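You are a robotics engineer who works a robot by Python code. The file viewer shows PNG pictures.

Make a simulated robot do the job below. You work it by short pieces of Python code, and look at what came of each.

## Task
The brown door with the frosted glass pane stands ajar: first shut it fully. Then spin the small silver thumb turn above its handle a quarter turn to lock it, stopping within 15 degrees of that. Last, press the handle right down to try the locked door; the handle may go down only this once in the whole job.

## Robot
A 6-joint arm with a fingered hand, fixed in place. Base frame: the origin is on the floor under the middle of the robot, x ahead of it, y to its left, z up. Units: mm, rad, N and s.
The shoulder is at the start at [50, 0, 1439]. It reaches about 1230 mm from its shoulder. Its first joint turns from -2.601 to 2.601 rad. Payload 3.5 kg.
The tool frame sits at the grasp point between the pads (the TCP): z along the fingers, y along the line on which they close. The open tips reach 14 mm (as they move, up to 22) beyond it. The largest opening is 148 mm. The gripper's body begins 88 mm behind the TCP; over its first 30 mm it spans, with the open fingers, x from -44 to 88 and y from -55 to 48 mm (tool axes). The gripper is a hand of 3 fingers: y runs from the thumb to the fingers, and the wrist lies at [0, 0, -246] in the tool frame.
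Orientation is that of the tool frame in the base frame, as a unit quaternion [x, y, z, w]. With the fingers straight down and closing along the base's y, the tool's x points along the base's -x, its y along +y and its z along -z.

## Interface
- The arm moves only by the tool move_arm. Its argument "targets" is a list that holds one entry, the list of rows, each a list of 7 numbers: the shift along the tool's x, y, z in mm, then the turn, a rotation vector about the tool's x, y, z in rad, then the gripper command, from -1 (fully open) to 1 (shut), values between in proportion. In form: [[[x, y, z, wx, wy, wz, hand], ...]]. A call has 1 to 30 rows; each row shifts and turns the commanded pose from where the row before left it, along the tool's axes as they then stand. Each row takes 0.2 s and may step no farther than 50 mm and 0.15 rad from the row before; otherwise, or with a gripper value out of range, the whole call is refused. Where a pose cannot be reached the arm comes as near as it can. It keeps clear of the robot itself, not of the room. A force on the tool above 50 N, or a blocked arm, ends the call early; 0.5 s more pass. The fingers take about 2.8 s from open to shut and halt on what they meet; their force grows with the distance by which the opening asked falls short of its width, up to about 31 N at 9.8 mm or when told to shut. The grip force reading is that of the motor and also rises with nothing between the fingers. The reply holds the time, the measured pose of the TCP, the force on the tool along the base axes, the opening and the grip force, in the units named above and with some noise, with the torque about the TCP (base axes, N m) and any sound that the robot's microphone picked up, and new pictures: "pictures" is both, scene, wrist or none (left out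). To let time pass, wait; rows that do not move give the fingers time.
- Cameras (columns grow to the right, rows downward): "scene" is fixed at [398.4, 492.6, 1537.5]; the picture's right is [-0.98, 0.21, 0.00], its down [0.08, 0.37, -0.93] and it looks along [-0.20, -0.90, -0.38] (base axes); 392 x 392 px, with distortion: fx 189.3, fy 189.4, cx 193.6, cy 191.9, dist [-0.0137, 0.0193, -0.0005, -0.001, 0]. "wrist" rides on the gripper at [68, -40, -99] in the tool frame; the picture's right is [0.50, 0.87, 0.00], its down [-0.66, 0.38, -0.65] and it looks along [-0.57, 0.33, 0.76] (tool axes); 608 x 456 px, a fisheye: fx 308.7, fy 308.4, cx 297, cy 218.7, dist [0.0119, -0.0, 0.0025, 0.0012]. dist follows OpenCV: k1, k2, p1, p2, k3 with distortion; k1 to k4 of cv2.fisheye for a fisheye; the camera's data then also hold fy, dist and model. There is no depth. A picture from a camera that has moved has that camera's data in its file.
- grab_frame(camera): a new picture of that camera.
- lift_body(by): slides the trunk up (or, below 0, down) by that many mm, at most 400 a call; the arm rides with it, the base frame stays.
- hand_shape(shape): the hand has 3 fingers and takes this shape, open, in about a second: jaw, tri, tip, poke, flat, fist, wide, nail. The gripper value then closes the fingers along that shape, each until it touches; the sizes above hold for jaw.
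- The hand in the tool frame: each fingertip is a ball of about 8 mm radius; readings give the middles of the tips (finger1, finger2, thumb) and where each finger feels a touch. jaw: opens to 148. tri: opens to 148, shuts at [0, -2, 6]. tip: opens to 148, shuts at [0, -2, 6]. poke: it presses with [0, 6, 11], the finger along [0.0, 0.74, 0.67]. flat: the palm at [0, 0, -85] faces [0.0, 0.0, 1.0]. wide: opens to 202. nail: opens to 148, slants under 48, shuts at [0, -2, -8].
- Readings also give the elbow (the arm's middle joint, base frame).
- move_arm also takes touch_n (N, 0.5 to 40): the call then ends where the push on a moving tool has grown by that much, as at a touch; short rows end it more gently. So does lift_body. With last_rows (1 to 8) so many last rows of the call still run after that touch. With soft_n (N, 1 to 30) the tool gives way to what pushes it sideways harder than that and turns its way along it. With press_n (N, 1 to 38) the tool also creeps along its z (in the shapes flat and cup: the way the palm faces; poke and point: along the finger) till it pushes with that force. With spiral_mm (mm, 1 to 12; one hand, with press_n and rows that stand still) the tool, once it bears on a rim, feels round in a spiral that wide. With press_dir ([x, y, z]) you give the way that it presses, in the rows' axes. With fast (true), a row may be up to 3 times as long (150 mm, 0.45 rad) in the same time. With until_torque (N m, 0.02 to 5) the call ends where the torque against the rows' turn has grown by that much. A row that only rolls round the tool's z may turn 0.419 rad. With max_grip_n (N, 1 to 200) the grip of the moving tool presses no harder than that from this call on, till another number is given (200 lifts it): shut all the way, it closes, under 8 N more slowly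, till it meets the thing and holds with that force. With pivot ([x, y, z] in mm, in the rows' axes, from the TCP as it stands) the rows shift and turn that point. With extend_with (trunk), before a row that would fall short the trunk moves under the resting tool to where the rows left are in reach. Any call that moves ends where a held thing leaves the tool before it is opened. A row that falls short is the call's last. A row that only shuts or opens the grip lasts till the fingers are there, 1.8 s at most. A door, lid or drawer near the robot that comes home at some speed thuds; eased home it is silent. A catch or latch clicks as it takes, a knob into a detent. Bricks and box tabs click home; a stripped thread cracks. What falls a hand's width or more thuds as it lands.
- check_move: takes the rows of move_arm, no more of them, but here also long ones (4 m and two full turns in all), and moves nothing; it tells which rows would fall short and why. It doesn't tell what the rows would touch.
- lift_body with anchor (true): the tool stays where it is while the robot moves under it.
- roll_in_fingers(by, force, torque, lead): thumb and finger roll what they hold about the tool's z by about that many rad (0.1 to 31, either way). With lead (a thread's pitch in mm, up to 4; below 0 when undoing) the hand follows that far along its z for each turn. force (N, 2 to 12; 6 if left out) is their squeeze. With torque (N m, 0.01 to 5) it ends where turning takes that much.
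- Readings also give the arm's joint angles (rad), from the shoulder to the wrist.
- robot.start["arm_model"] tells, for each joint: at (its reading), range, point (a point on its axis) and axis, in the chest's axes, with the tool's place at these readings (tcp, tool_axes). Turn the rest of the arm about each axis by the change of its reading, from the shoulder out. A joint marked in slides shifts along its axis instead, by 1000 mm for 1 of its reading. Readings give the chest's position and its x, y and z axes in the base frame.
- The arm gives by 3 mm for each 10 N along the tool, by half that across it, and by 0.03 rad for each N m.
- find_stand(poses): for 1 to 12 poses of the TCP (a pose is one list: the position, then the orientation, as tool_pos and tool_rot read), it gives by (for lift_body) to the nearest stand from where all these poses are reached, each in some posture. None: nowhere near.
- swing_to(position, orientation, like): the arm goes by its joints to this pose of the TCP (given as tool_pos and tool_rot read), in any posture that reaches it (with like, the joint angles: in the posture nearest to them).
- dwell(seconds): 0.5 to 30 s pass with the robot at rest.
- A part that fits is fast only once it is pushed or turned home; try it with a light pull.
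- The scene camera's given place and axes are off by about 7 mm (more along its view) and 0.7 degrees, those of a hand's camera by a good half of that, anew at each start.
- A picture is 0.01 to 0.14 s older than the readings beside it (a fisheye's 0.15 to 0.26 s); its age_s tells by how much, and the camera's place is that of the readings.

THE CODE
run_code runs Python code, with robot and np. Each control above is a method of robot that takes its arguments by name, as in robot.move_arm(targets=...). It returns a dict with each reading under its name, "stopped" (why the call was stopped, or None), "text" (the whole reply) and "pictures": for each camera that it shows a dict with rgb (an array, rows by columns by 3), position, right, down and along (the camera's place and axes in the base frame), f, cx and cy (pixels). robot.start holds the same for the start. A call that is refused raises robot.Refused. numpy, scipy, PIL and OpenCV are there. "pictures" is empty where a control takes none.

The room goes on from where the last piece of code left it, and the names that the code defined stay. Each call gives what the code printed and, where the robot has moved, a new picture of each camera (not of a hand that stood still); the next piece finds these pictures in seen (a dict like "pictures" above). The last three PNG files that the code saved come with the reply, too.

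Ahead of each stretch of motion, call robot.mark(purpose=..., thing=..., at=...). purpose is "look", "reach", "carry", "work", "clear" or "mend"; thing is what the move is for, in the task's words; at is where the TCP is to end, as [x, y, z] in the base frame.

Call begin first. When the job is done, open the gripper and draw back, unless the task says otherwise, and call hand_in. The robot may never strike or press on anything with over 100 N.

Request:
begin()

```text
The code runs in /workdir/runs/start0.
t: 0.0
tool_pos: [511.4, -290.6, 1193.7]
tool_rot: [0.001, 1.0, 0.0, -0.001]
wrist_force: [0.9, -0.2, 1.0]
wrist_torque: [0.0, 0.01, 0.01]
finger_gap: 147.7
grasp_force: 0.1
shape: jaw
fingertips: [[70.8, 40.7, 5.4], [-71.5, 40.5, 6.0], [-0.1, -81.5, 6.2]]
joint angles: [0.562, 0.0, 0.052, 0.052, 0.0, -1.571, -2.133]
elbow: [424.5, -235.0, 1440.9]
trunk travel left (down, up): [-954.0, 16.0]
chest position: [0.6, 0.5, 1439.4]
chest axes: [[1.0, 0.0, 0.0], [0.0, 1.0, 0.0], [0.0, 0.0, 1.0]]
at 0 s; pictures: scene, wrist
```

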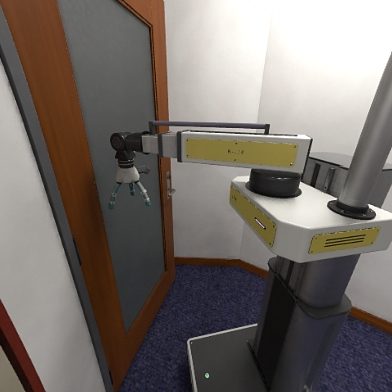

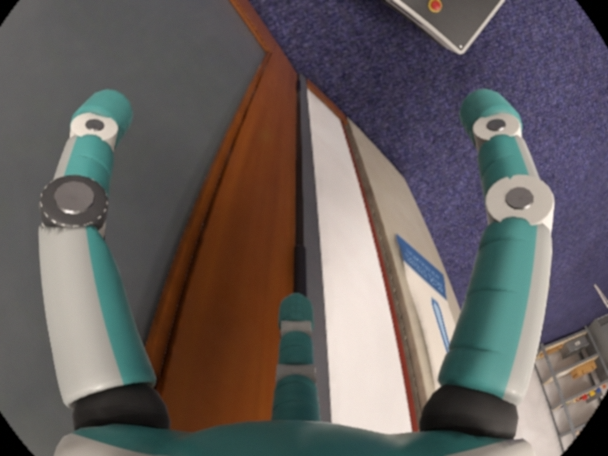

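```python
import numpy as np, cv2
from PIL import Image
print(robot.start.keys())
for k,v in robot.start.items():
    if k!='pictures': print(k,v)
for c,p in robot.start['pictures'].items():
    print(c,{k:v for k,v in p.items() if k!='rgb'})
sc=robot.start['pictures']['scene']; wr=robot.start['pictures']['wrist']
Image.fromarray(sc['rgb']).resize((1176,1176),Image.LANCZOS).save('s0.png')
Image.fromarray(sc['rgb'][140:240,120:220]).resize((1000,1000),Image.BICUBIC).save('s0z.png')
```

```text
dict_keys(['stopped', 'text', 't', 'tool_pos', 'tool_rot', 'wrist_force', 'wrist_torque', 'finger_gap', 'grasp_force', 'shape', 'fingertips', 'joint angles', 'elbow', 'trunk travel left (down, up)', 'chest position', 'chest axes', 'pictures', 'arm_model'])
stopped None
text t: 0.0
tool_pos: [511.4, -290.6, 1193.7]
tool_rot: [0.001, 1.0, 0.0, -0.001]
wrist_force: [0.9, -0.2, 1.0]
wrist_torque: [0.0, 0.01, 0.01]
finger_gap: 147.7
grasp_force: 0.1
shape: jaw
fingertips: [[70.8, 40.7, 5.4], [-71.5, 40.5, 6.0], [-0.1, -81.5, 6.2]]
joint angles: [0.562, 0.0, 0.052, 0.052, 0.0, -1.571, -2.133]
elbow: [424.5, -235.0, 1440.9]
trunk travel left (down, up): [-954.0, 16.0]
chest position: [0.6, 0.5, 1439.4]
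chest axes: [[1.0, 0.0, 0.0], [0.0, 1.0, 0.0], [0.0, 0.0, 1.0]]
t 0.0
tool_pos [511.4, -290.6, 1193.7]
tool_rot [0.001, 1.0, 0.0, -0.001]
wrist_force [0.9, -0.2, 1.0]
wrist_torque [0.0, 0.01, 0.01]
finger_gap 147.7
grasp_force 0.1
shape jaw
fingertips [[70.8, 40.7, 5.4], [-71.5, 40.5, 6.0], [-0.1, -81.5, 6.2]]
joint angles [0.562, 0.0, 0.052, 0.052, 0.0, -1.571, -2.133]
elbow [424.5, -235.0, 1440.9]
trunk travel left (down, up) [-954.0, 16.0]
chest position [0.6, 0.5, 1439.4]
chest axes [[1.0, 0.0, 0.0], [0.0, 1.0, 0.0], [0.0, 0.0, 1.0]]
arm_model {'at': [0.5613, 0.0, 0.05219, 0.05219, 0.0, -1.5708, -2.13192], 'range': [[-2.56563, 2.56563], [0.0, 0.0], [0.0, 0.27925], [0.0, 0.27925], [-2.86234, 2.86234], [-2.00713, 2.00713], [-3.00197, 3.00197]], 'point': [[50.0, 0.0, -109.9], [50.0, 0.0, 0.1], [365.1, -198.1, 0.1], [426.2, -236.5, 0.1], [426.2, -236.5, 0.1], [510.9, -289.8, 0.1], [510.9, -289.8, -64.9]], 'axis': [[0.0, 0.0, -1.0], [0.0, 0.0, 0.0], [0.8466, -0.5323, 0.0], [0.8466, -0.5323, 0.0], [0.8466, -0.5323, 0.0], [-0.5323, -0.8466, 0.0], [0.0, 0.0, -1.0]], 'slides': [False, False, True, True, False, False, False], 'tcp': [510.9, -289.8, -245.6], 'tool_axes': [[-1.0, 0.0001, 0.0], [0.0001, 1.0, 0.0], [0.0, 0.0, -1.0]]}
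scene {'position': array([ 398.4,  492.6, 1537.5]), 'right': array([-0.9771,  0.2128,  0.    ]), 'down': array([ 0.0809,  0.3714, -0.925 ]), 'along': array([-0.1968, -0.9038, -0.3801]), 'f': 189.3, 'cx': 193.6, 'cy': 191.9, 'fy': 189.4, 'dist': array([-0.0137,  0.0193, -0.0005, -0.001 ,  0.    ]), 'model': 'radial', 'age_s': 0.102}
wrist {'position': array([ 441.7, -327.7, 1292.6]), 'right': array([-0.5002,  0.8659,  0.0011]), 'down': array([0.656 , 0.3782, 0.6532]), 'along': array([ 0.5651,  0.3275, -0.7572]), 'f': 308.7, 'cx': 297.0, 'cy': 218.7, 'fy': 308.4, 'dist': array([ 0.0119, -0.    ,  0.0025,  0.0012]), 'model': 'fisheye', 'age_s': 0.207}
at 0 s; pictures: s0.png, s0z.png
```

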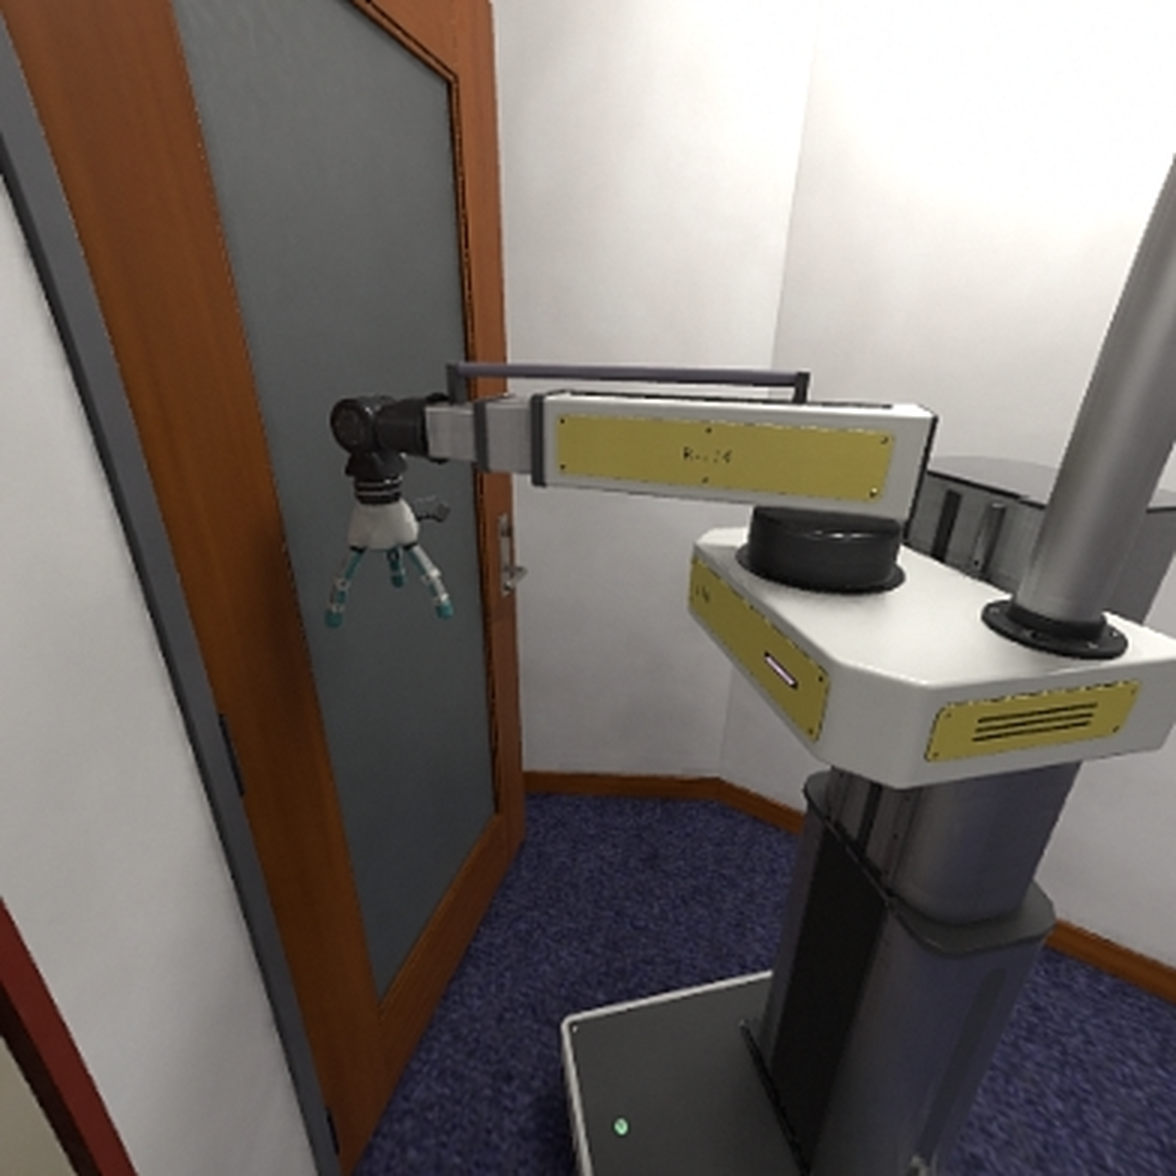

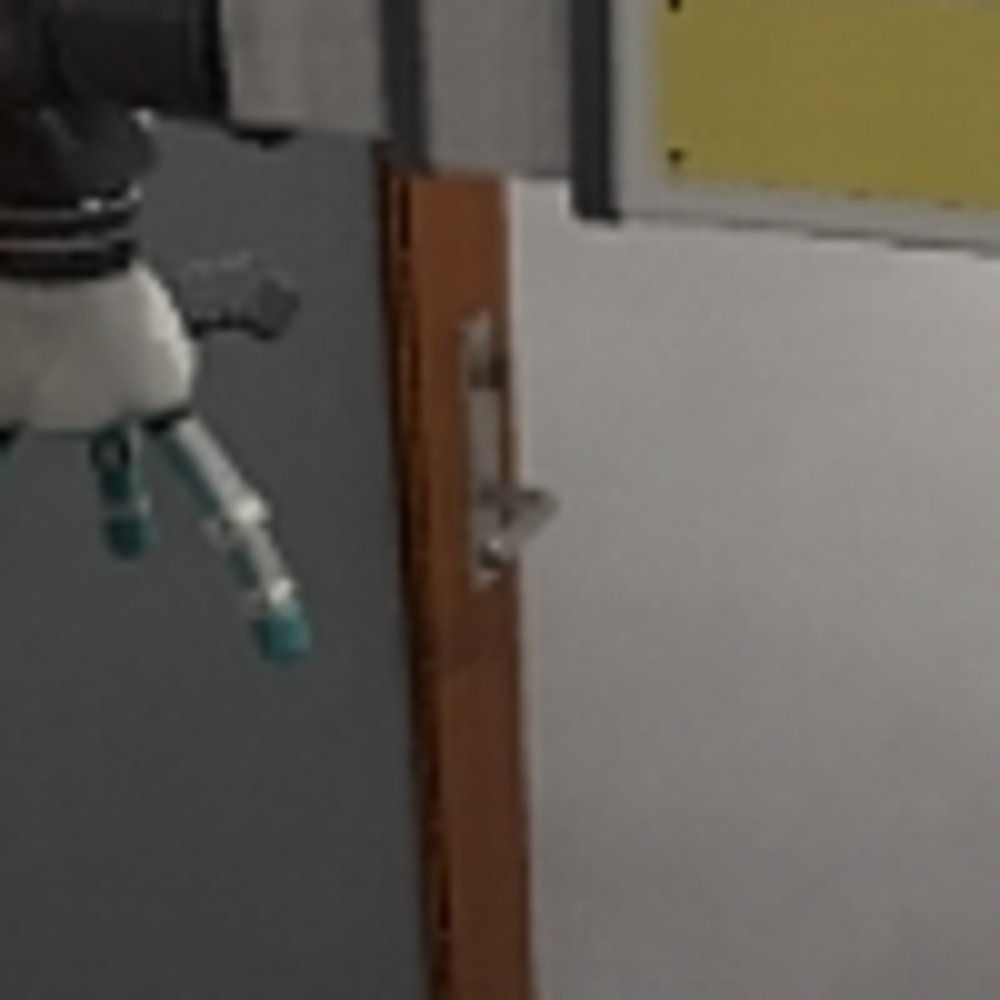

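```python
from scipy.spatial.transform import Rotation as Rot
np.set_printoptions(precision=3,suppress=True)
def ray(p,u,v):
    K=np.array([[p['f'],0,p['cx']],[0,p['fy'],p['cy']],[0,0,1.]])
    pt=np.array([[[u,v]]],float)
    if p['model']=='fisheye':
        x=(u-p['cx'])/p['f'];y=(v-p['cy'])/p['fy'];td=np.hypot(x,y);t=td;k=p['dist']
        for i in range(30): t=td/(1+k[0]*t**2+k[1]*t**4+k[2]*t**6+k[3]*t**8)
        c=np.array([np.sin(t)*x/max(td,1e-9),np.sin(t)*y/max(td,1e-9),np.cos(t)])
    else:
        x,y=cv2.undistortPoints(pt,K,np.array(p['dist'],float))[0,0]; c=np.array([x,y,1.])
    d=c[0]*np.array(p['right'])+c[1]*np.array(p['down'])+c[2]*np.array(p['along'])
    return np.array(p['position'],float),d/np.linalg.norm(d)
def proj(p,X):
    X=np.atleast_2d(np.array(X,float))-p['position']
    c=np.stack([X@p['right'],X@p['down'],X@p['along']],1)
    if p['model']=='fisheye':
        r=np.hypot(c[:,0],c[:,1]);t=np.arctan2(r,c[:,2]);k=p['dist']
        td=t*(1+k[0]*t**2+k[1]*t**4+k[2]*t**6+k[3]*t**8)
        return np.stack([p['cx']+p['f']*td*c[:,0]/np.maximum(r,1e-9),p['cy']+p['fy']*td*c[:,1]/np.maximum(r,1e-9)],1)
    K=np.array([[p['f'],0,p['cx']],[0,p['fy'],p['cy']],[0,0,1.]])
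    return cv2.projectPoints(c,np.zeros(3),np.zeros(3),K,np.array(p['dist'],float))[0][:,0]
def onz(p,u,v,z=0):
    o,d=ray(p,u,v);return o+d*(z-o[2])/d[2]
def onplane(p,u,v,P,n):
    o,d=ray(p,u,v);return o+d*((np.array(P)-o)@n)/(d@n)
def tri(rays):
    A=np.zeros((3,3));b=np.zeros(3)
    for o,d in rays:
        M=np.eye(3)-np.outer(d,d);A+=M;b+=M@o
    X=np.linalg.solve(A,b)
    return X,[np.linalg.norm(np.cross(X-o,d)) for o,d in rays]
def crop(p,u0,v0,u1,v1,name,s=None,gain=1.0,grid=10):
    im=p['rgb'][v0:v1,u0:u1].astype(float)
    im=np.clip(255*(im/255)**(1/gain),0,255).astype(np.uint8)
    if s is None: s=max(1,int(1100/max(u1-u0,v1-v0)))
    im=cv2.resize(im,None,fx=s,fy=s,interpolation=cv2.INTER_CUBIC)
    im=np.ascontiguousarray(im)
    for u in range((u0//grid+1)*grid,u1,grid):
        x=int((u-u0+.5)*s);cv2.line(im,(x,0),(x,10),(255,255,0),1);cv2.putText(im,str(u),(x-12,22),0,0.4,(255,255,0),1)
    for v in range((v0//grid+1)*grid,v1,grid):
        y=int((v-v0+.5)*s);cv2.line(im,(0,y),(10,y),(255,255,0),1);cv2.putText(im,str(v),(12,y+4),0,0.4,(255,255,0),1)
    Image.fromarray(im).save(name)
def avg(cam,n=6):
    ps=[robot.grab_frame(camera=cam) for i in range(n)]
    ps=[q['pictures'][cam] if 'pictures' in q else q for q in ps]
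    p=dict(ps[-1]);p['rgb']=np.mean([q['rgb'].astype(float) for q in ps],0).round().astype(np.uint8)
    for k in ('position','right','down','along'): p[k]=np.mean([q[k] for q in ps],0)
    return p
sc=avg('scene');wr=avg('wrist')
for uv in [(523/3,845/3),(440/3,1010/3),(355/3,1170/3),(530/3,795/3),(720/3,800/3)]:
    print(uv,onz(sc,*uv,z=8))
for uv in [(298,76),(270,36),(248,2),(305,78),(345,118)]:
    print('w',uv,onz(wr,*uv,z=8))
crop(sc,80,240,220,392,'a.png',gain=1.6)
crop(wr,200,0,400,200,'b.png',gain=1.5)
crop(sc,140,150,200,220,'c.png',gain=1.4)
```

```text
(174.33333333333334, 281.6666666666667) [ 288.503 -904.935    8.   ]
(146.66666666666666, 336.6666666666667) [ 548.8   -452.204    8.   ]
(118.33333333333333, 390.0) [ 706.903 -197.359    8.   ]
(176.66666666666666, 265.0) [  236.516 -1122.586     8.   ]
(240.0, 266.6666666666667) [-431.856 -950.675    8.   ]
w (298, 76) [ 723.17  -158.629    8.   ]
w (270, 36) [ 628.913 -340.836    8.   ]
w (248, 2) [ 544.128 -483.604    8.   ]
w (305, 78) [ 716.184 -129.135    8.   ]
w (345, 118) [782.878 116.97    8.   ]
at 0 s; pictures: a.png, b.png, c.png
```

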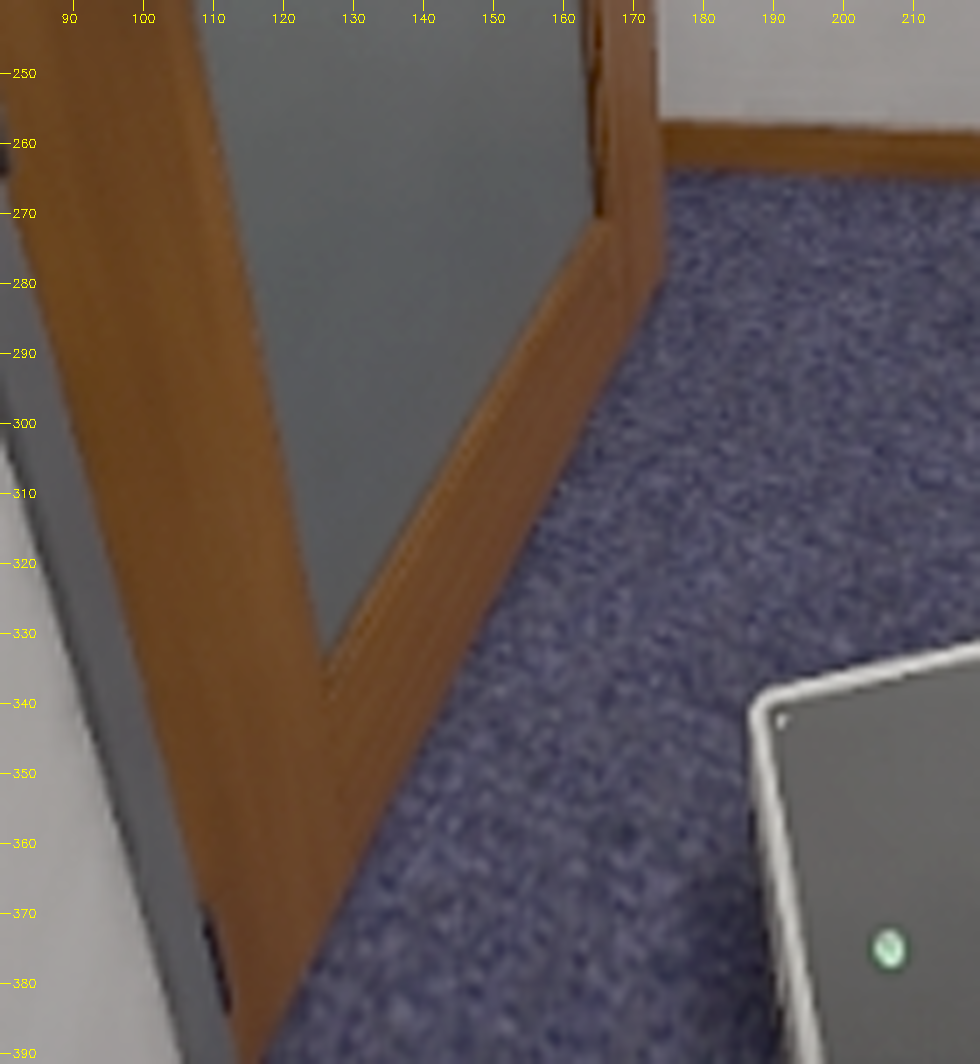

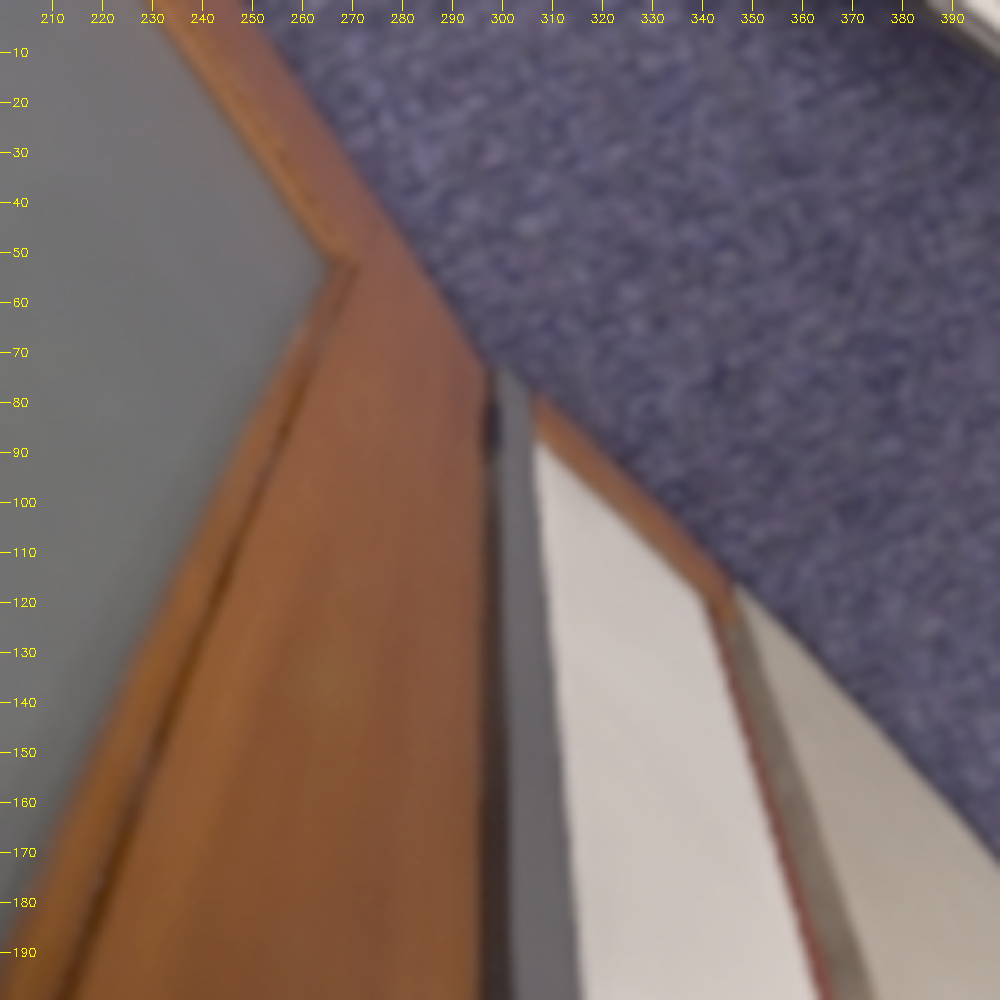

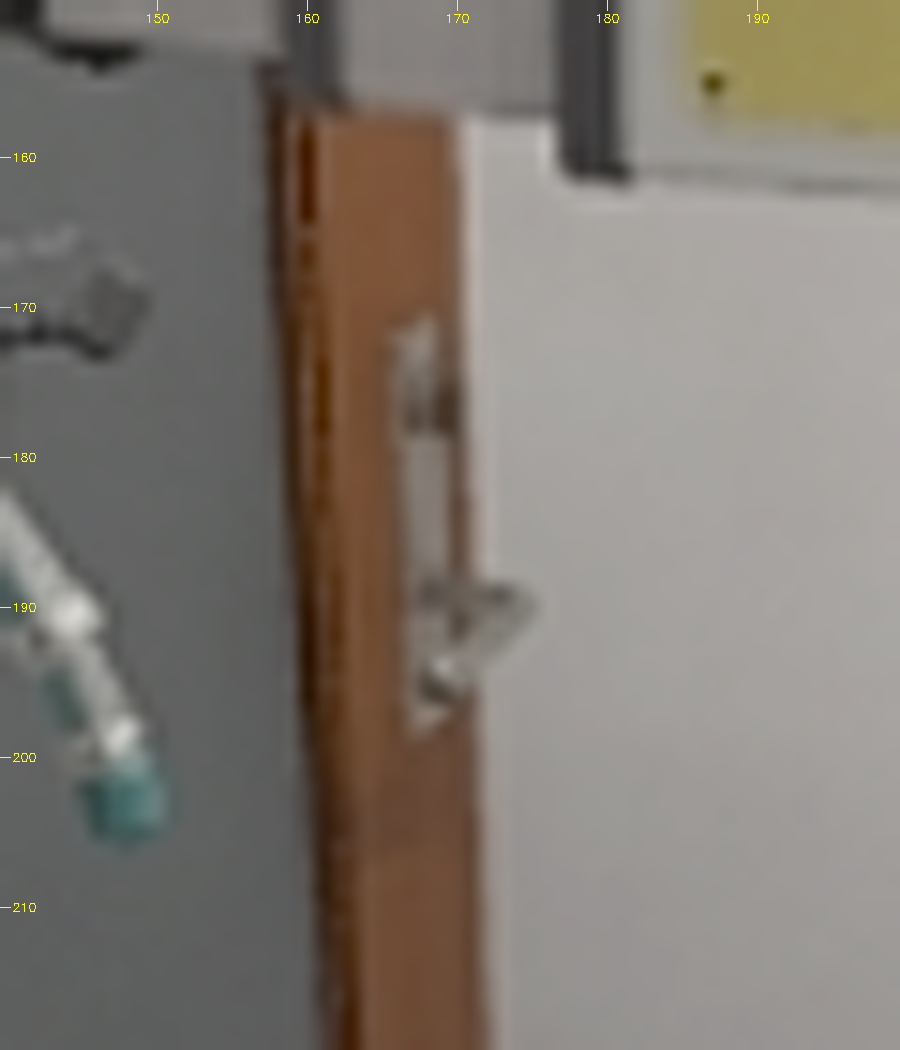

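```python
print('door bottom scene')
S=np.array([onz(sc,*uv,z=8) for uv in [(174.5,279.5),(166,295),(155.5,316),(145,337),(134,359),(117,391)]]);print(S)
W=np.array([onz(wr,*uv,z=8) for uv in [(297.5,73),(283,52),(270,32.5),(256,12),(248,0.5)]]);print(W)
for A in (S,W):
    d=np.linalg.svd(A[:,:2]-A[:,:2].mean(0))[2][0];print(d,np.degrees(np.arctan(d[0]/d[1])))
print('wall skirting');print(np.array([onz(wr,*uv,z=0) for uv in [(299,73),(306,78),(309,78),(325,94),(346,115.5),(348,116),(375,143),(399,171)]]))
print('wall top of skirting');print(np.array([onz(wr,*uv,z=80) for uv in [(307,89),(322,103),(340,120)]]))
# hinge knuckles
crop(sc,50,220,110,290,'a.png',gain=1.8)
crop(wr,250,200,360,330,'b.png',gain=1.8)
Image.fromarray(cv2.resize(wr['rgb'],None,fx=2,fy=2,interpolation=cv2.INTER_CUBIC)).save('c.png')
print(tri([ray(sc,110.5,376.5),ray(wr,298,86)]))
```

```text
door bottom scene
[[ 283.677 -931.036    8.   ]
 [ 380.942 -772.434    8.   ]
 [ 480.503 -595.222    8.   ]
 [ 560.82  -452.589    8.   ]
 [ 629.443 -331.244    8.   ]
 [ 713.85  -194.773    8.   ]]
[[ 712.801 -167.017    8.   ]
 [ 663.161 -262.927    8.   ]
 [ 616.072 -347.794    8.   ]
 [ 566.619 -436.547    8.   ]
 [ 538.676 -486.472    8.   ]]
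[0.501 0.866] 30.03888035908405
[-0.48  -0.877] 28.67390537394986
wall skirting
[[ 711.376 -160.639    0.   ]
 [ 715.777 -124.302    0.   ]
 [ 709.405 -113.519    0.   ]
 [ 736.106  -17.609    0.   ]
 [ 772.513  116.681    0.   ]
 [ 769.727  125.705    0.   ]
 [ 813.358  314.053    0.   ]
 [ 870.885  519.693   -0.   ]]
wall top of skirting
[[ 736.669 -109.785   80.   ]
 [ 757.403  -26.31    80.   ]
 [ 782.588   79.197   80.   ]]
(array([ 712.314, -167.396,  216.825]), [np.float64(2.6239533469642975), np.float64(2.623953346964316)])
at 0 s; pictures: a.png, b.png, c.png
```

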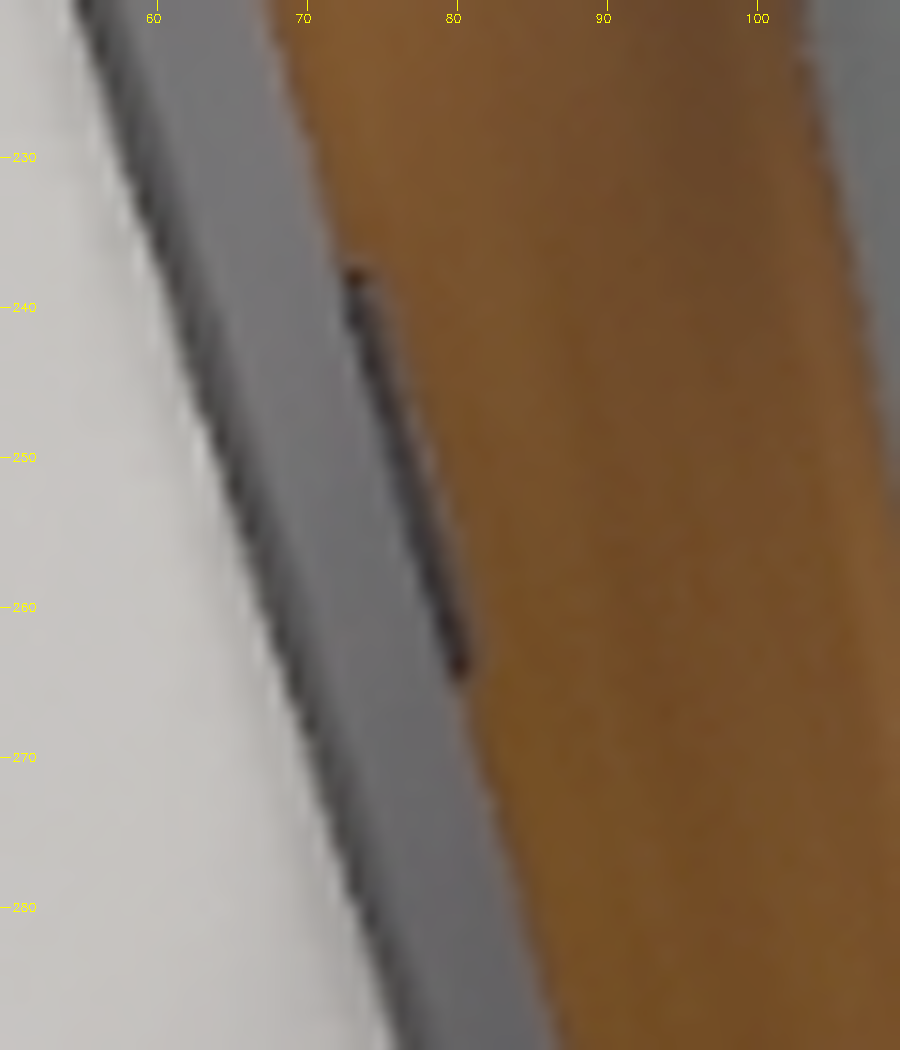

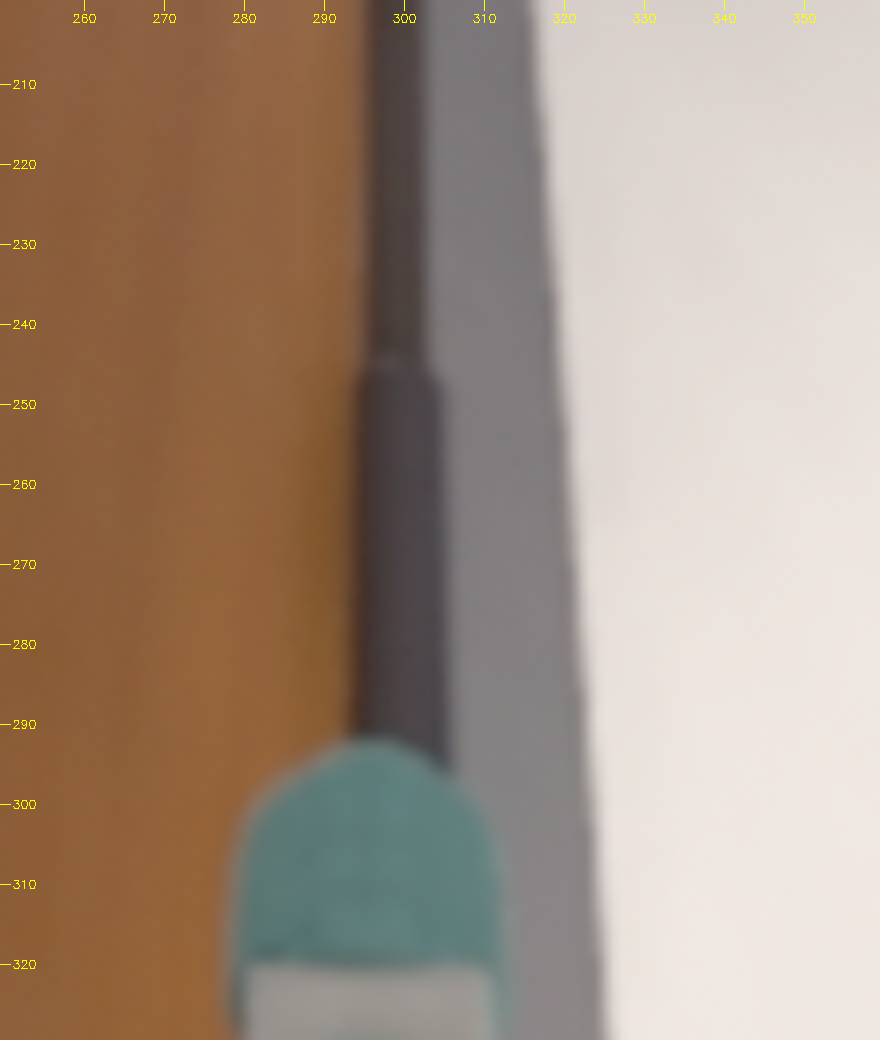

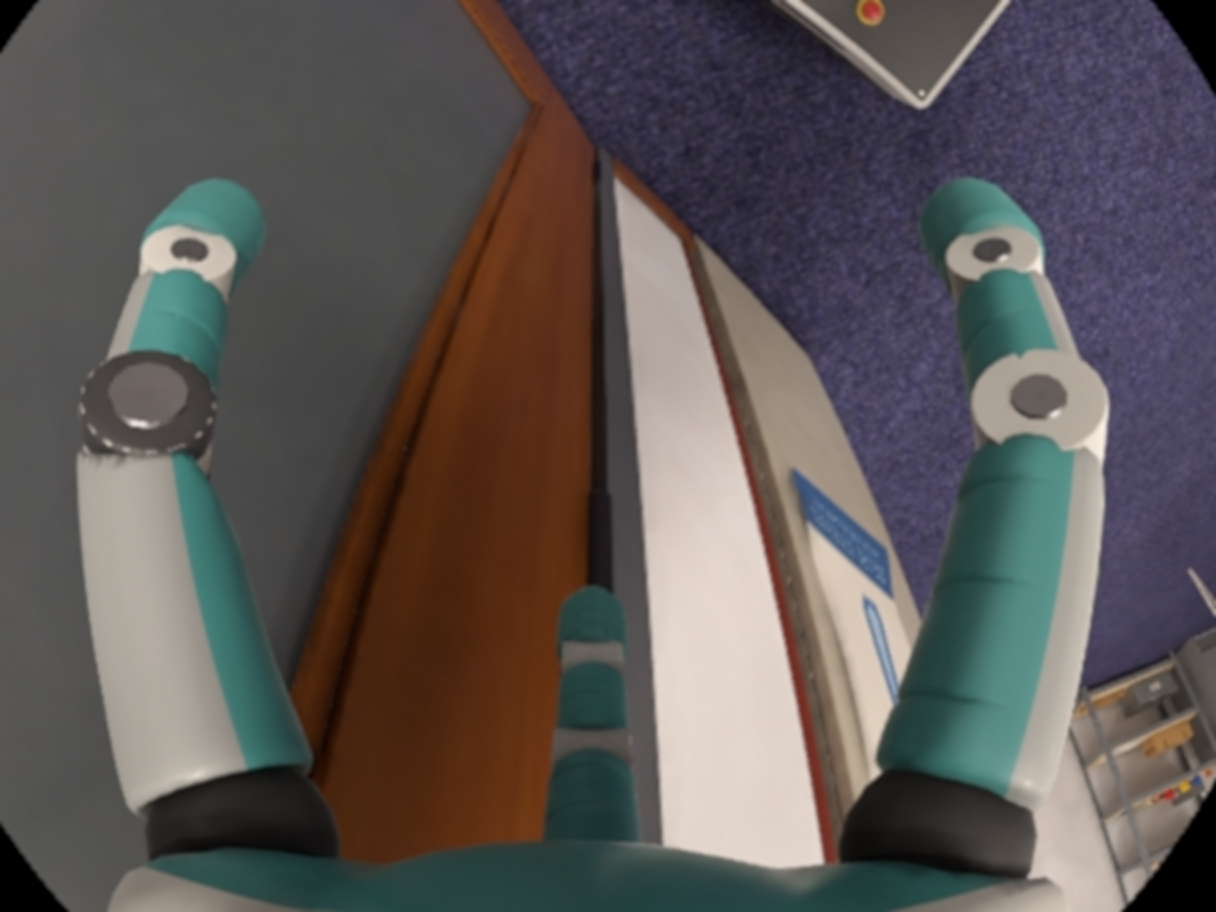

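```python
H=np.array([714.,-168.,0])
def dframe(a):
    a=np.radians(a);return np.array([-np.sin(a),-np.cos(a),0]),np.array([-np.cos(a),np.sin(a),0])
Z=np.array([0,0,1.])
for a,Hh in ((29.3,H),(30.04,np.array([720.,-178,0]))):
    u,n=dframe(a);print(a)
    for nm,uv,off in [('plate top near',(165.8,171.7),4),('plate top far',(168.7,170.5),4),('plate bot near',(167,199),4),('turn',(168.8,176),15),('spindle',(168,189.5),5),('elbow',(173.5,190),55),('tip',(168.7,195),55),('edge',(171,185),0),('bead',(161.8,185),0),('glass',(159.2,185),0),('top',(163,2),0)]:
        X=onplane(sc,*uv,Hh+n*off,n);print('  ',nm,X,'s',round((X-Hh)@u))
am=robot.start['arm_model']
def fk(q,chest_z):
    R=np.eye(3);t=np.zeros(3)
    for i in range(7):
        ax=np.array(am['axis'][i],float);dq=q[i]-am['at'][i];pt=np.array(am['point'][i],float)
        if np.linalg.norm(ax)==0: continue
        ax/=np.linalg.norm(ax)
        if am['slides'][i]: Ri=np.eye(3);ti=ax*1000*dq
        else: Ri=Rot.from_rotvec(ax*dq).as_matrix();ti=pt-Ri@pt
        t=R@ti+t;R=R@Ri
    return R@np.array(am['tcp'])+t+np.array([0.6,0.5,chest_z]),R@np.array(am['tool_axes']).T
print(fk(robot.start['joint angles'],1439.4))
print(fk([1.1,0,.13,.13,np.pi/2,-.6,0],1200))
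```

```text
29.3
   plate top near [ 311.304 -877.422 1141.866] s 816
   plate top far [ 285.833 -922.812 1136.898] s 868
   plate bot near [ 314.633 -871.49   922.341] s 809
   turn [ 289.537 -893.734 1102.009] s 841
   spindle [ 301.238 -893.316  992.778] s 835
   elbow [ 261.718 -861.57   997.607] s 826
   tip [ 306.164 -782.368  993.127] s 735
   edge [ 270.476 -958.35  1004.339] s 906
   bead [ 349.413 -817.687 1061.245] s 745
   glass [ 368.759 -783.212 1075.192] s 705
   top [ 262.209 -973.082 2143.131] s 923
30.04
   plate top near [ 311.352 -876.669 1142.084] s 809
   plate top far [ 286.018 -920.478 1137.558] s 860
   plate bot near [ 314.667 -870.937  922.591] s 803
   turn [ 289.656 -892.213 1102.487] s 834
   spindle [ 301.331 -892.001  993.295] s 828
   elbow [ 261.834 -860.421  998.065] s 820
   tip [ 306.049 -783.963  992.447] s 732
   edge [ 270.789 -954.804 1005.643] s 897
   bead [ 349.367 -818.922 1060.796] s 740
   glass [ 368.707 -785.478 1074.371] s 702
   top [ 262.59  -968.981 2141.436] s 914
(array([ 510.934, -289.394, 1193.8  ]), array([[-1., -0., -0.],
       [-0.,  1.,  0.],
       [ 0.,  0., -1.]]))
(array([ 583.799, -741.174, 1200.062]), array([[ 0.   , -0.479,  0.878],
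       [ 0.   , -0.878, -0.479],
       [ 1.   ,  0.   , -0.   ]]))
at 0 s; pictures: none, as the robot has not moved
```

```python
st=robot.start
def pose(r): return np.array(r['tool_pos'],float),Rot.from_quat(r['tool_rot']).as_matrix()
def rows_from(P0,R0,poses,grips):
    rows=[];p,R=P0,R0
    if np.isscalar(grips): grips=[grips]*len(poses)
    for (p1,R1),g in zip(poses,grips):
        rows.append([float(x) for x in list(R.T@(p1-p))+list(Rot.from_matrix(R.T@R1).as_rotvec())+[g]]);p,R=p1,R1
    return rows
def face(a,roll=0):
    u,n=dframe(a);z=-n;x=Z;y=np.cross(z,x)
    return np.stack([x,y,z],1)@Rot.from_rotvec([0,0,roll]).as_matrix()
from scipy.optimize import least_squares
def ik(P,R,q0):
    def f(v):
        q=[v[0],0,v[1],v[1],v[2],v[3],v[4]];p,r=fk(q,v[5])
        return np.r_[p-P,200*Rot.from_matrix(r.T@R).as_rotvec()]
    s=least_squares(f,[q0[0],q0[2],q0[4],q0[5],q0[6],P[2]]);v=s.x
    return np.array([v[0],0,v[1],v[1],v[2],v[3],v[4]]),v[5],s.cost
def show(r):
    print('\n'.join(l for l in r['text'].split('\n') if not l.startswith(('chest axes','elbow','trunk travel'))))
A0=29.5;u,n=dframe(A0)
Ppre=H+820*u+100*n+Z*1439.4
q0=np.array(st['joint angles']);q1,cz,c=ik(Ppre,face(A0),[1.6,0,.14,.14,1.57,-1.1,0]);print(Ppre,q1,cz,c)
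hand=np.array([[x,y,z] for x in(-79,88) for y in(-90,49) for z in(-136,14)]+[[0,0,-246]],float)
N=28
def ease(t): 
    a=.2;t=np.clip(t,0,1);vm=1/(1-a)
    return np.where(t<a,vm*t*t/(2*a),np.where(t>1-a,1-vm*(1-t)**2/(2*a),vm*(t-a/2)))
poses=[];gr=[]
for i in range(1,N+1):
    t=i/N;e=float(ease(t));q=q0+(q1-q0)*e
    q[2]=q[3]=q0[2]+(q1[2]-q0[2])*e**2.2
    q[4]=q0[4]+(q1[4]-q0[4])*e**1.15
    p,R=fk(q,1439.4);poses.append((p,R));gr.append(-1.0)
    print(i,p,round(((hand@R.T+p-H)@n).min()),q)
P0,R0=pose(st)
rows=rows_from(P0,R0,poses,gr);a=np.array(rows);print(np.linalg.norm(a[:,:3],axis=1).max(),np.linalg.norm(a[:,3:6],axis=1).max())
print(robot.check_move(targets=[rows])['text'])
```

```text
[ 223.177 -832.449 1439.4  ] [ 1.629  0.     0.137  0.137  1.571 -1.114  0.   ] 1439.3379685790524 1.617455830921622e-23
1 [ 510.436 -291.022 1193.801] 4 [ 0.566  0.     0.052  0.052  0.003 -1.569 -2.124]
2 [ 509.261 -295.403 1193.828] 4 [ 0.579  0.     0.052  0.052  0.013 -1.564 -2.099]
3 [ 507.669 -302.199 1193.975] 5 [ 0.6    0.     0.052  0.052  0.034 -1.555 -2.056]
4 [ 505.855 -311.324 1194.44 ] 7 [ 0.63   0.     0.052  0.052  0.066 -1.542 -1.997]
5 [ 504.001 -322.895 1195.552] 11 [ 0.668  0.     0.053  0.053  0.111 -1.525 -1.92 ]
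6 [ 502.267 -337.052 1197.749] 16 [ 0.714  0.     0.053  0.053  0.168 -1.506 -1.828]
7 [ 500.839 -352.308 1201.087] 11 [ 0.762  0.     0.054  0.054  0.229 -1.485 -1.733]
8 [ 499.557 -368.493 1205.572] -1 [ 0.81   0.     0.055  0.055  0.293 -1.465 -1.638]
9 [ 498.183 -385.829 1211.247] -11 [ 0.857  0.     0.057  0.057  0.359 -1.444 -1.543]
10 [ 496.458 -404.487 1218.134] -20 [ 0.905  0.     0.059  0.059  0.426 -1.424 -1.447]
11 [ 494.104 -424.591 1226.236] -27 [ 0.953  0.     0.061  0.061  0.495 -1.404 -1.352]
12 [ 490.828 -446.221 1235.543] -32 [ 1.     0.     0.064  0.064  0.565 -1.383 -1.257]
13 [ 486.324 -469.416 1246.027] -34 [ 1.048  0.     0.067  0.067  0.636 -1.363 -1.162]
14 [ 480.281 -494.17  1257.647] -35 [ 1.095  0.     0.07   0.07   0.708 -1.342 -1.066]
15 [ 472.384 -520.433 1270.346] -33 [ 1.143  0.     0.074  0.074  0.781 -1.322 -0.971]
16 [ 462.321 -548.113 1284.055] -30 [ 1.191  0.     0.078  0.078  0.855 -1.302 -0.876]
17 [ 449.791 -577.077 1298.691] -24 [ 1.238  0.     0.083  0.083  0.93  -1.281 -0.781]
18 [ 434.507 -607.147 1314.161] -17 [ 1.286  0.     0.088  0.088  1.006 -1.261 -0.686]
19 [ 416.203 -638.111 1330.36 ] -15 [ 1.333  0.     0.093  0.093  1.082 -1.24  -0.59 ]
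20 [ 394.636 -669.717 1347.173] -13 [ 1.381  0.     0.099  0.099  1.159 -1.22  -0.495]
21 [ 369.594 -701.683 1364.477] -5 [ 1.429  0.     0.106  0.106  1.237 -1.2   -0.4  ]
22 [ 340.9   -733.697 1382.14 ] 8 [ 1.476  0.     0.112  0.112  1.316 -1.179 -0.305]
23 [ 309.519 -764.413 1399.45 ] 26 [ 1.522  0.     0.119  0.119  1.392 -1.159 -0.212]
24 [ 280.7   -789.481 1413.889] 44 [ 1.561  0.     0.125  0.125  1.456 -1.143 -0.136]
25 [ 256.528 -808.576 1425.109] 61 [ 1.59   0.     0.13   0.13   1.506 -1.13  -0.076]
26 [ 238.316 -821.944 1433.097] 75 [ 1.612  0.     0.134  0.134  1.542 -1.121 -0.034]
27 [ 227.009 -829.84  1437.873] 83 [ 1.624  0.     0.136  0.136  1.564 -1.116 -0.008]
28 [ 223.177 -832.449 1439.462] 86 [ 1.629  0.     0.137  0.137  1.571 -1.114  0.   ]
47.20009338935825 0.16815574438347694
every row is in reach
fingertips at the last pose, as now bent (base frame): [[208.0, -871.0, 1509.0], [209.0, -871.0, 1367.0], [269.0, -764.0, 1438.0]]
at 0 s; pictures: scene, wrist
```

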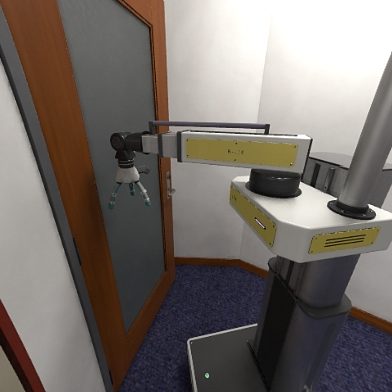

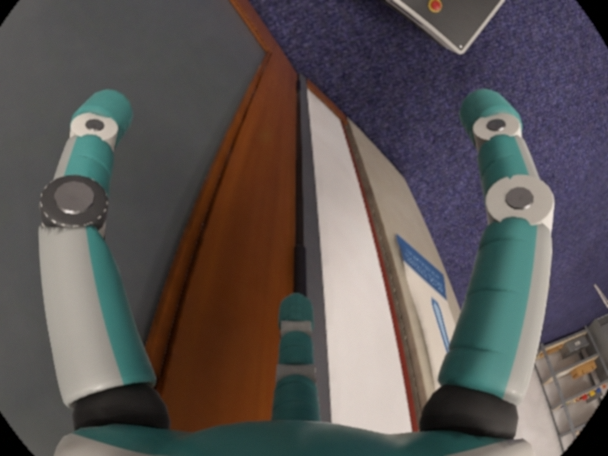

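```python
hand=np.array([[79,49,14],[-79,49,14],[0,-90,14],[85,50,-45],[-85,50,-45],[0,-98,-45],[95,-60,-100],[88,48,-100],[-44,-55,-100],[-44,48,-100],[0,0,-246]],float)
def mkpath(N,k1,k2,k5):
    out=[];info=[]
    for i in range(1,N+1):
        t=i/N;e=float(ease(t));q=q0+(q1-q0)*e
        q[0]=q0[0]+(q1[0]-q0[0])*(1-(1-e)**k1)
        q[2]=q[3]=q0[2]+(q1[2]-q0[2])*e**k2
        q[4]=q0[4]+(q1[4]-q0[4])*e**k5
        p,R=fk(q,1439.4);out.append((p,R));info.append(round(((hand@R.T+p-H)@n).min()))
    return out,info
for k in [(1.3,2.5,1.3),(1.5,2.5,1.3),(1.5,2,1.5),(1.4,2.5,1.5)]:
    poses,info=mkpath(34,*k);a=np.array(rows_from(P0,R0,poses,-1.));print(k,info,np.linalg.norm(a[:,:3],axis=1).max(),np.linalg.norm(a[:,3:6],axis=1).max())
```

```text
(1.3, 2.5, 1.3) [52, 52, 53, 53, 46, 38, 30, 23, 16, 10, 6, 3, 1, 1, 3, 5, 9, 14, 20, 26, 30, 27, 27, 29, 33, 40, 49, 59, 68, 76, 81, 84, 86, 86] 32.966844492594745 0.141227678031311
(1.5, 2.5, 1.3) [52, 52, 54, 53, 46, 39, 32, 25, 20, 16, 14, 13, 14, 16, 19, 24, 29, 36, 43, 50, 48, 45, 45, 47, 51, 57, 64, 71, 76, 81, 84, 85, 86, 86] 29.735041196553347 0.14311680222960665
(1.5, 2, 1.5) [52, 52, 54, 53, 46, 39, 32, 26, 21, 17, 15, 14, 15, 17, 21, 25, 31, 37, 44, 50, 45, 42, 41, 42, 46, 51, 59, 66, 73, 79, 83, 85, 86, 86] 29.04718208904164 0.14221209670859727
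(1.4, 2.5, 1.5) [52, 52, 54, 53, 47, 40, 33, 27, 22, 18, 16, 15, 16, 18, 20, 25, 29, 35, 42, 48, 45, 41, 40, 41, 44, 49, 56, 64, 72, 78, 82, 85, 86, 86] 31.44171328355834 0.14275864577578903
at 0 s; pictures: none, as the robot has not moved
```

```python
def mkpath(N,k1,k2,k5,dip,kp=1):
    out=[];info=[]
    for i in range(1,N+1):
        t=i/N;e=float(ease(t));q=q0+(q1-q0)*e
        q[0]=q0[0]+(q1[0]-q0[0])*(1-(1-e)**k1)
        q[2]=q[3]=q0[2]+(q1[2]-q0[2])*e**k2-dip*np.sin(np.pi*e**.8)
        q[4]=q0[4]+(q1[4]-q0[4])*e**k5
        p,R=fk(q,1439.4);out.append((p,R));info.append(round(((hand@R.T+p-H)@n).min()))
    return out,info
import itertools
ease_old=ease
def ease(t,a=.09):
    t=np.clip(t,0,1);vm=1/(1-a)
    return np.where(t<a,vm*t*t/(2*a),np.where(t>1-a,1-vm*(1-t)**2/(2*a),vm*(t-a/2)))
for k in [(1.4,2.5,1.3,.025),(1.5,2,1.3,.03),(1.3,2,1.3,.035),(1.4,2,1.2,.035)]:
    poses,info=mkpath(30,*k);a=np.array(rows_from(P0,R0,poses,-1.));print(k,info,np.linalg.norm(a[:,:3],axis=1).max(),np.linalg.norm(a[:,3:6],axis=1).max())
poses,info=mkpath(30,1.5,2,1.3,.03);rows=rows_from(P0,R0,poses,-1.)
print(np.array([p for p,R in poses]))
print(robot.check_move(targets=[rows])['text'])
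```

```text
(1.4, 2.5, 1.3, 0.025) [55, 63, 64, 61, 59, 57, 54, 52, 51, 50, 50, 50, 51, 54, 56, 59, 63, 67, 65, 60, 56, 55, 57, 60, 65, 71, 78, 84, 86, 86] 34.36237983705179 0.14138774253586614
(1.5, 2, 1.3, 0.03) [56, 64, 67, 65, 64, 62, 60, 58, 57, 56, 56, 57, 58, 61, 63, 67, 71, 75, 69, 64, 61, 60, 61, 64, 69, 74, 80, 84, 86, 86] 32.203758628263195 0.14259160210964564
(1.3, 2, 1.3, 0.035) [56, 66, 70, 69, 68, 66, 64, 61, 58, 56, 54, 53, 52, 52, 52, 54, 56, 58, 58, 52, 47, 46, 47, 50, 56, 64, 73, 81, 85, 86] 36.11282299757991 0.1407104077446375
(1.4, 2, 1.2, 0.035) [56, 66, 70, 69, 68, 65, 62, 60, 57, 56, 54, 54, 54, 55, 56, 58, 61, 65, 64, 58, 55, 54, 56, 59, 64, 71, 78, 84, 86, 86] 34.1466090245381 0.1419710454030887
[[ 505.814 -292.41  1193.802]
 [ 494.027 -301.899 1193.843]
 [ 477.762 -316.449 1194.096]
 [ 462.317 -331.327 1194.741]
 [ 448.821 -345.488 1195.867]
 [ 436.977 -359.332 1197.56 ]
 [ 426.563 -373.198 1199.892]
 [ 417.369 -387.368 1202.927]
 [ 409.187 -402.074 1206.717]
 [ 401.797 -417.501 1211.307]
 [ 394.979 -433.79  1216.734]
 [ 388.509 -451.035 1223.024]
 [ 382.17  -469.294 1230.198]
 [ 375.752 -488.58  1238.264]
 [ 369.064 -508.877 1247.225]
 [ 361.931 -530.134 1257.072]
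 [ 354.203 -552.272 1267.786]
 [ 345.762 -575.191 1279.342]
 [ 336.522 -598.772 1291.702]
 [ 326.434 -622.883 1304.821]
 [ 315.494 -647.382 1318.644]
 [ 303.742 -672.125 1333.107]
 [ 291.277 -696.968 1348.138]
 [ 278.263 -721.769 1363.655]
 [ 264.946 -746.394 1379.571]
 [ 251.693 -770.716 1395.79 ]
 [ 239.071 -794.602 1412.211]
 [ 228.978 -815.797 1427.228]
 [ 224.215 -828.377 1436.406]
 [ 223.177 -832.449 1439.462]]
every row is in reach
fingertips at the last pose, as now bent (base frame): [[209.0, -871.0, 1509.0], [209.0, -871.0, 1367.0], [269.0, -763.0, 1438.0]]
at 0 s; pictures: scene, wrist
```

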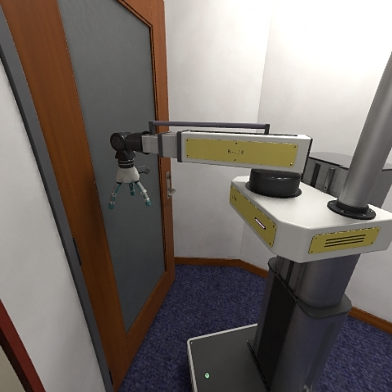

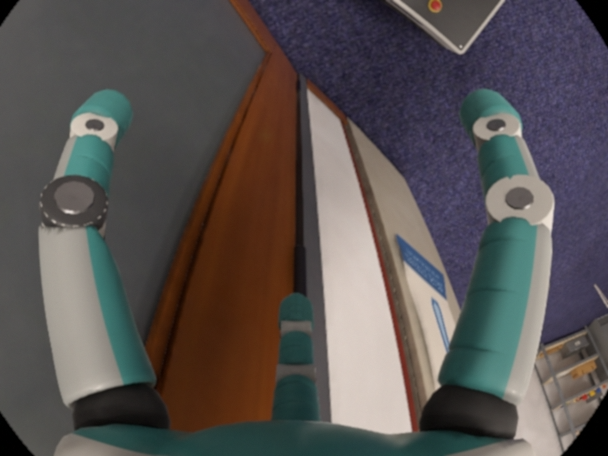

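```python
robot.mark(purpose='reach',thing='brown door',at=[223,-832,1195])
r=robot.move_arm(targets=[rows]);show(r)
w1=avg('wrist');s1=avg('scene')
Image.fromarray(cv2.resize(w1['rgb'],None,fx=2,fy=2,interpolation=cv2.INTER_CUBIC)).save('c.png')
```

```text
t: 6.5
tool_pos: [224.1, -831.3, 1437.4]
tool_rot: [0.683, -0.18, 0.685, 0.179]
wrist_force: [-0.6, 0.3, 0.1]
wrist_torque: [0.03, 0.03, 0.0]
finger_gap: 147.7
grasp_force: 0.1
shape: jaw
fingertips: [[70.8, 40.7, 5.4], [-71.5, 40.5, 6.0], [-0.1, -81.5, 6.2]]
joint angles: [1.627, 0.0, 0.136, 0.136, 1.573, -1.114, 0.002]
joints allow a turn about the tool's z of: [2.967, -2.967]
chest position: [-0.1, 0.5, 1438.5]
at 7 s; pictures: scene, wrist, c.png
```

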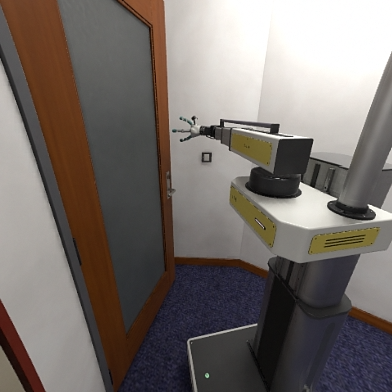

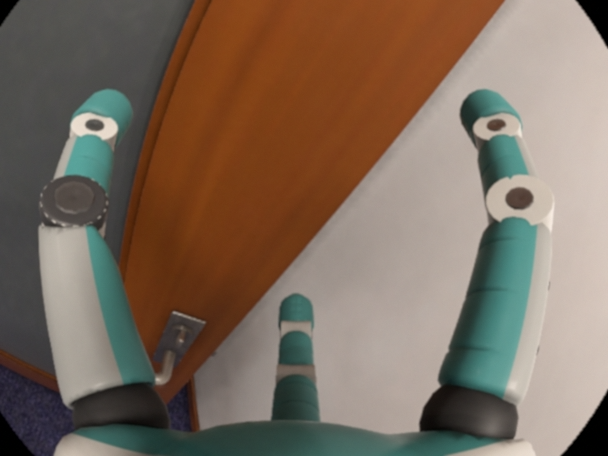

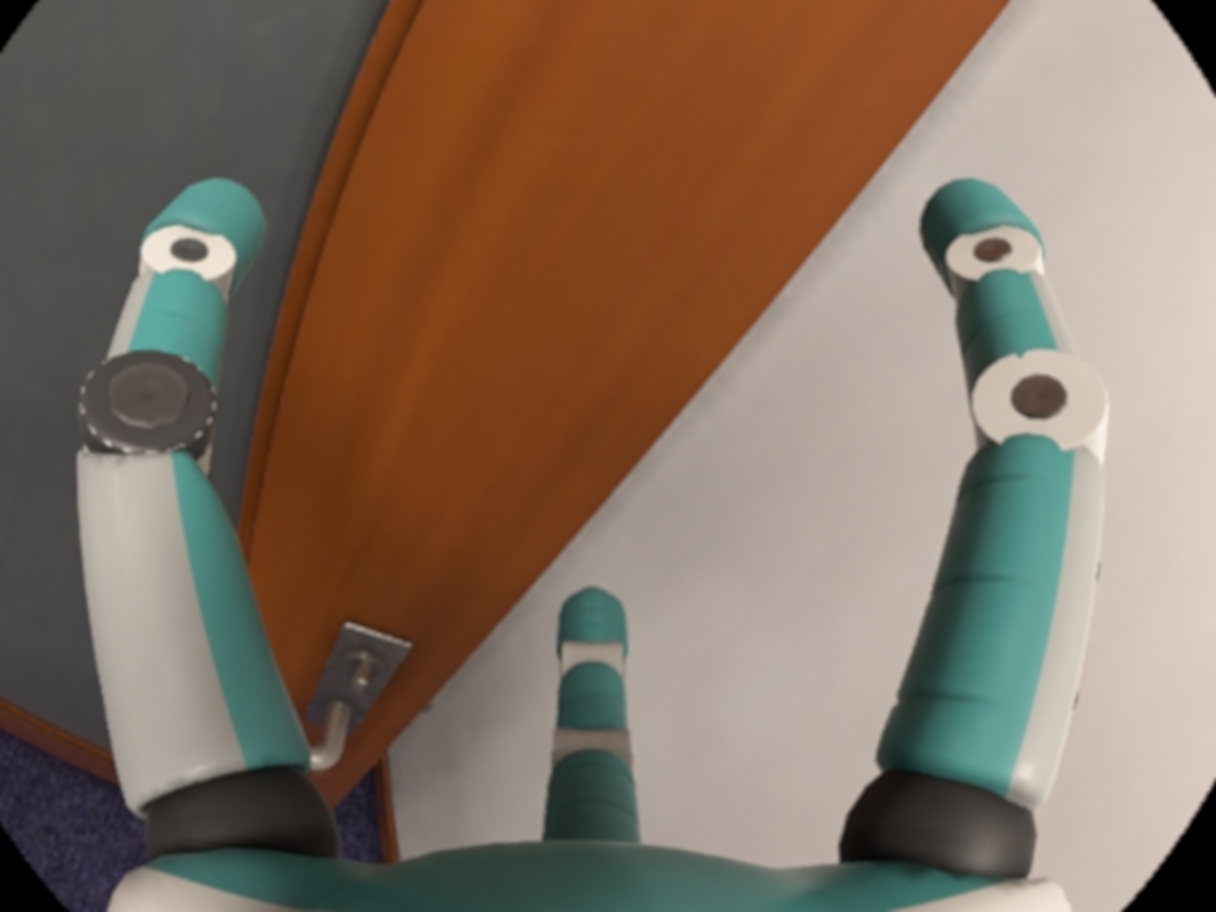

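```python
crop(w1,140,295,225,400,'a.png',gain=1.4)
for nm,a_,b_ in [('top near',(165.8,171.7),(173,311)),('top far',(168.7,170.5),(205.5,322)),('elbow',(173.5,190),(165,379))]:
    X,e=tri([ray(sc,*a_),ray(w1,*b_)]);print(nm,X,e,(X-H)@u,(X-H)@n)
print(proj(s1,[np.array(r['tool_pos'])+pose(r)[1]@np.array(t) for t in r['fingertips']]))
crop(s1,160,105,230,175,'b.png',gain=1.0)
```

```text
top near [ 313.873 -866.735 1146.022] [np.float64(2.1316630169256157), np.float64(2.131663016925698)] 805.1805301790977 4.179478252603891
top far [ 290.811 -906.126 1143.546] [np.float64(4.049760600016016), np.float64(4.049760600015956)] 850.8199948453422 4.854251050374301
elbow [ 262.271 -866.366  996.038] [np.float64(1.0686412422672948), np.float64(1.0686412422672085)] 830.269237230026 49.273328432237655
[[178.144 118.836]
 [178.625 140.453]
 [171.272 131.194]]
at 7 s; pictures: a.png, b.png
```

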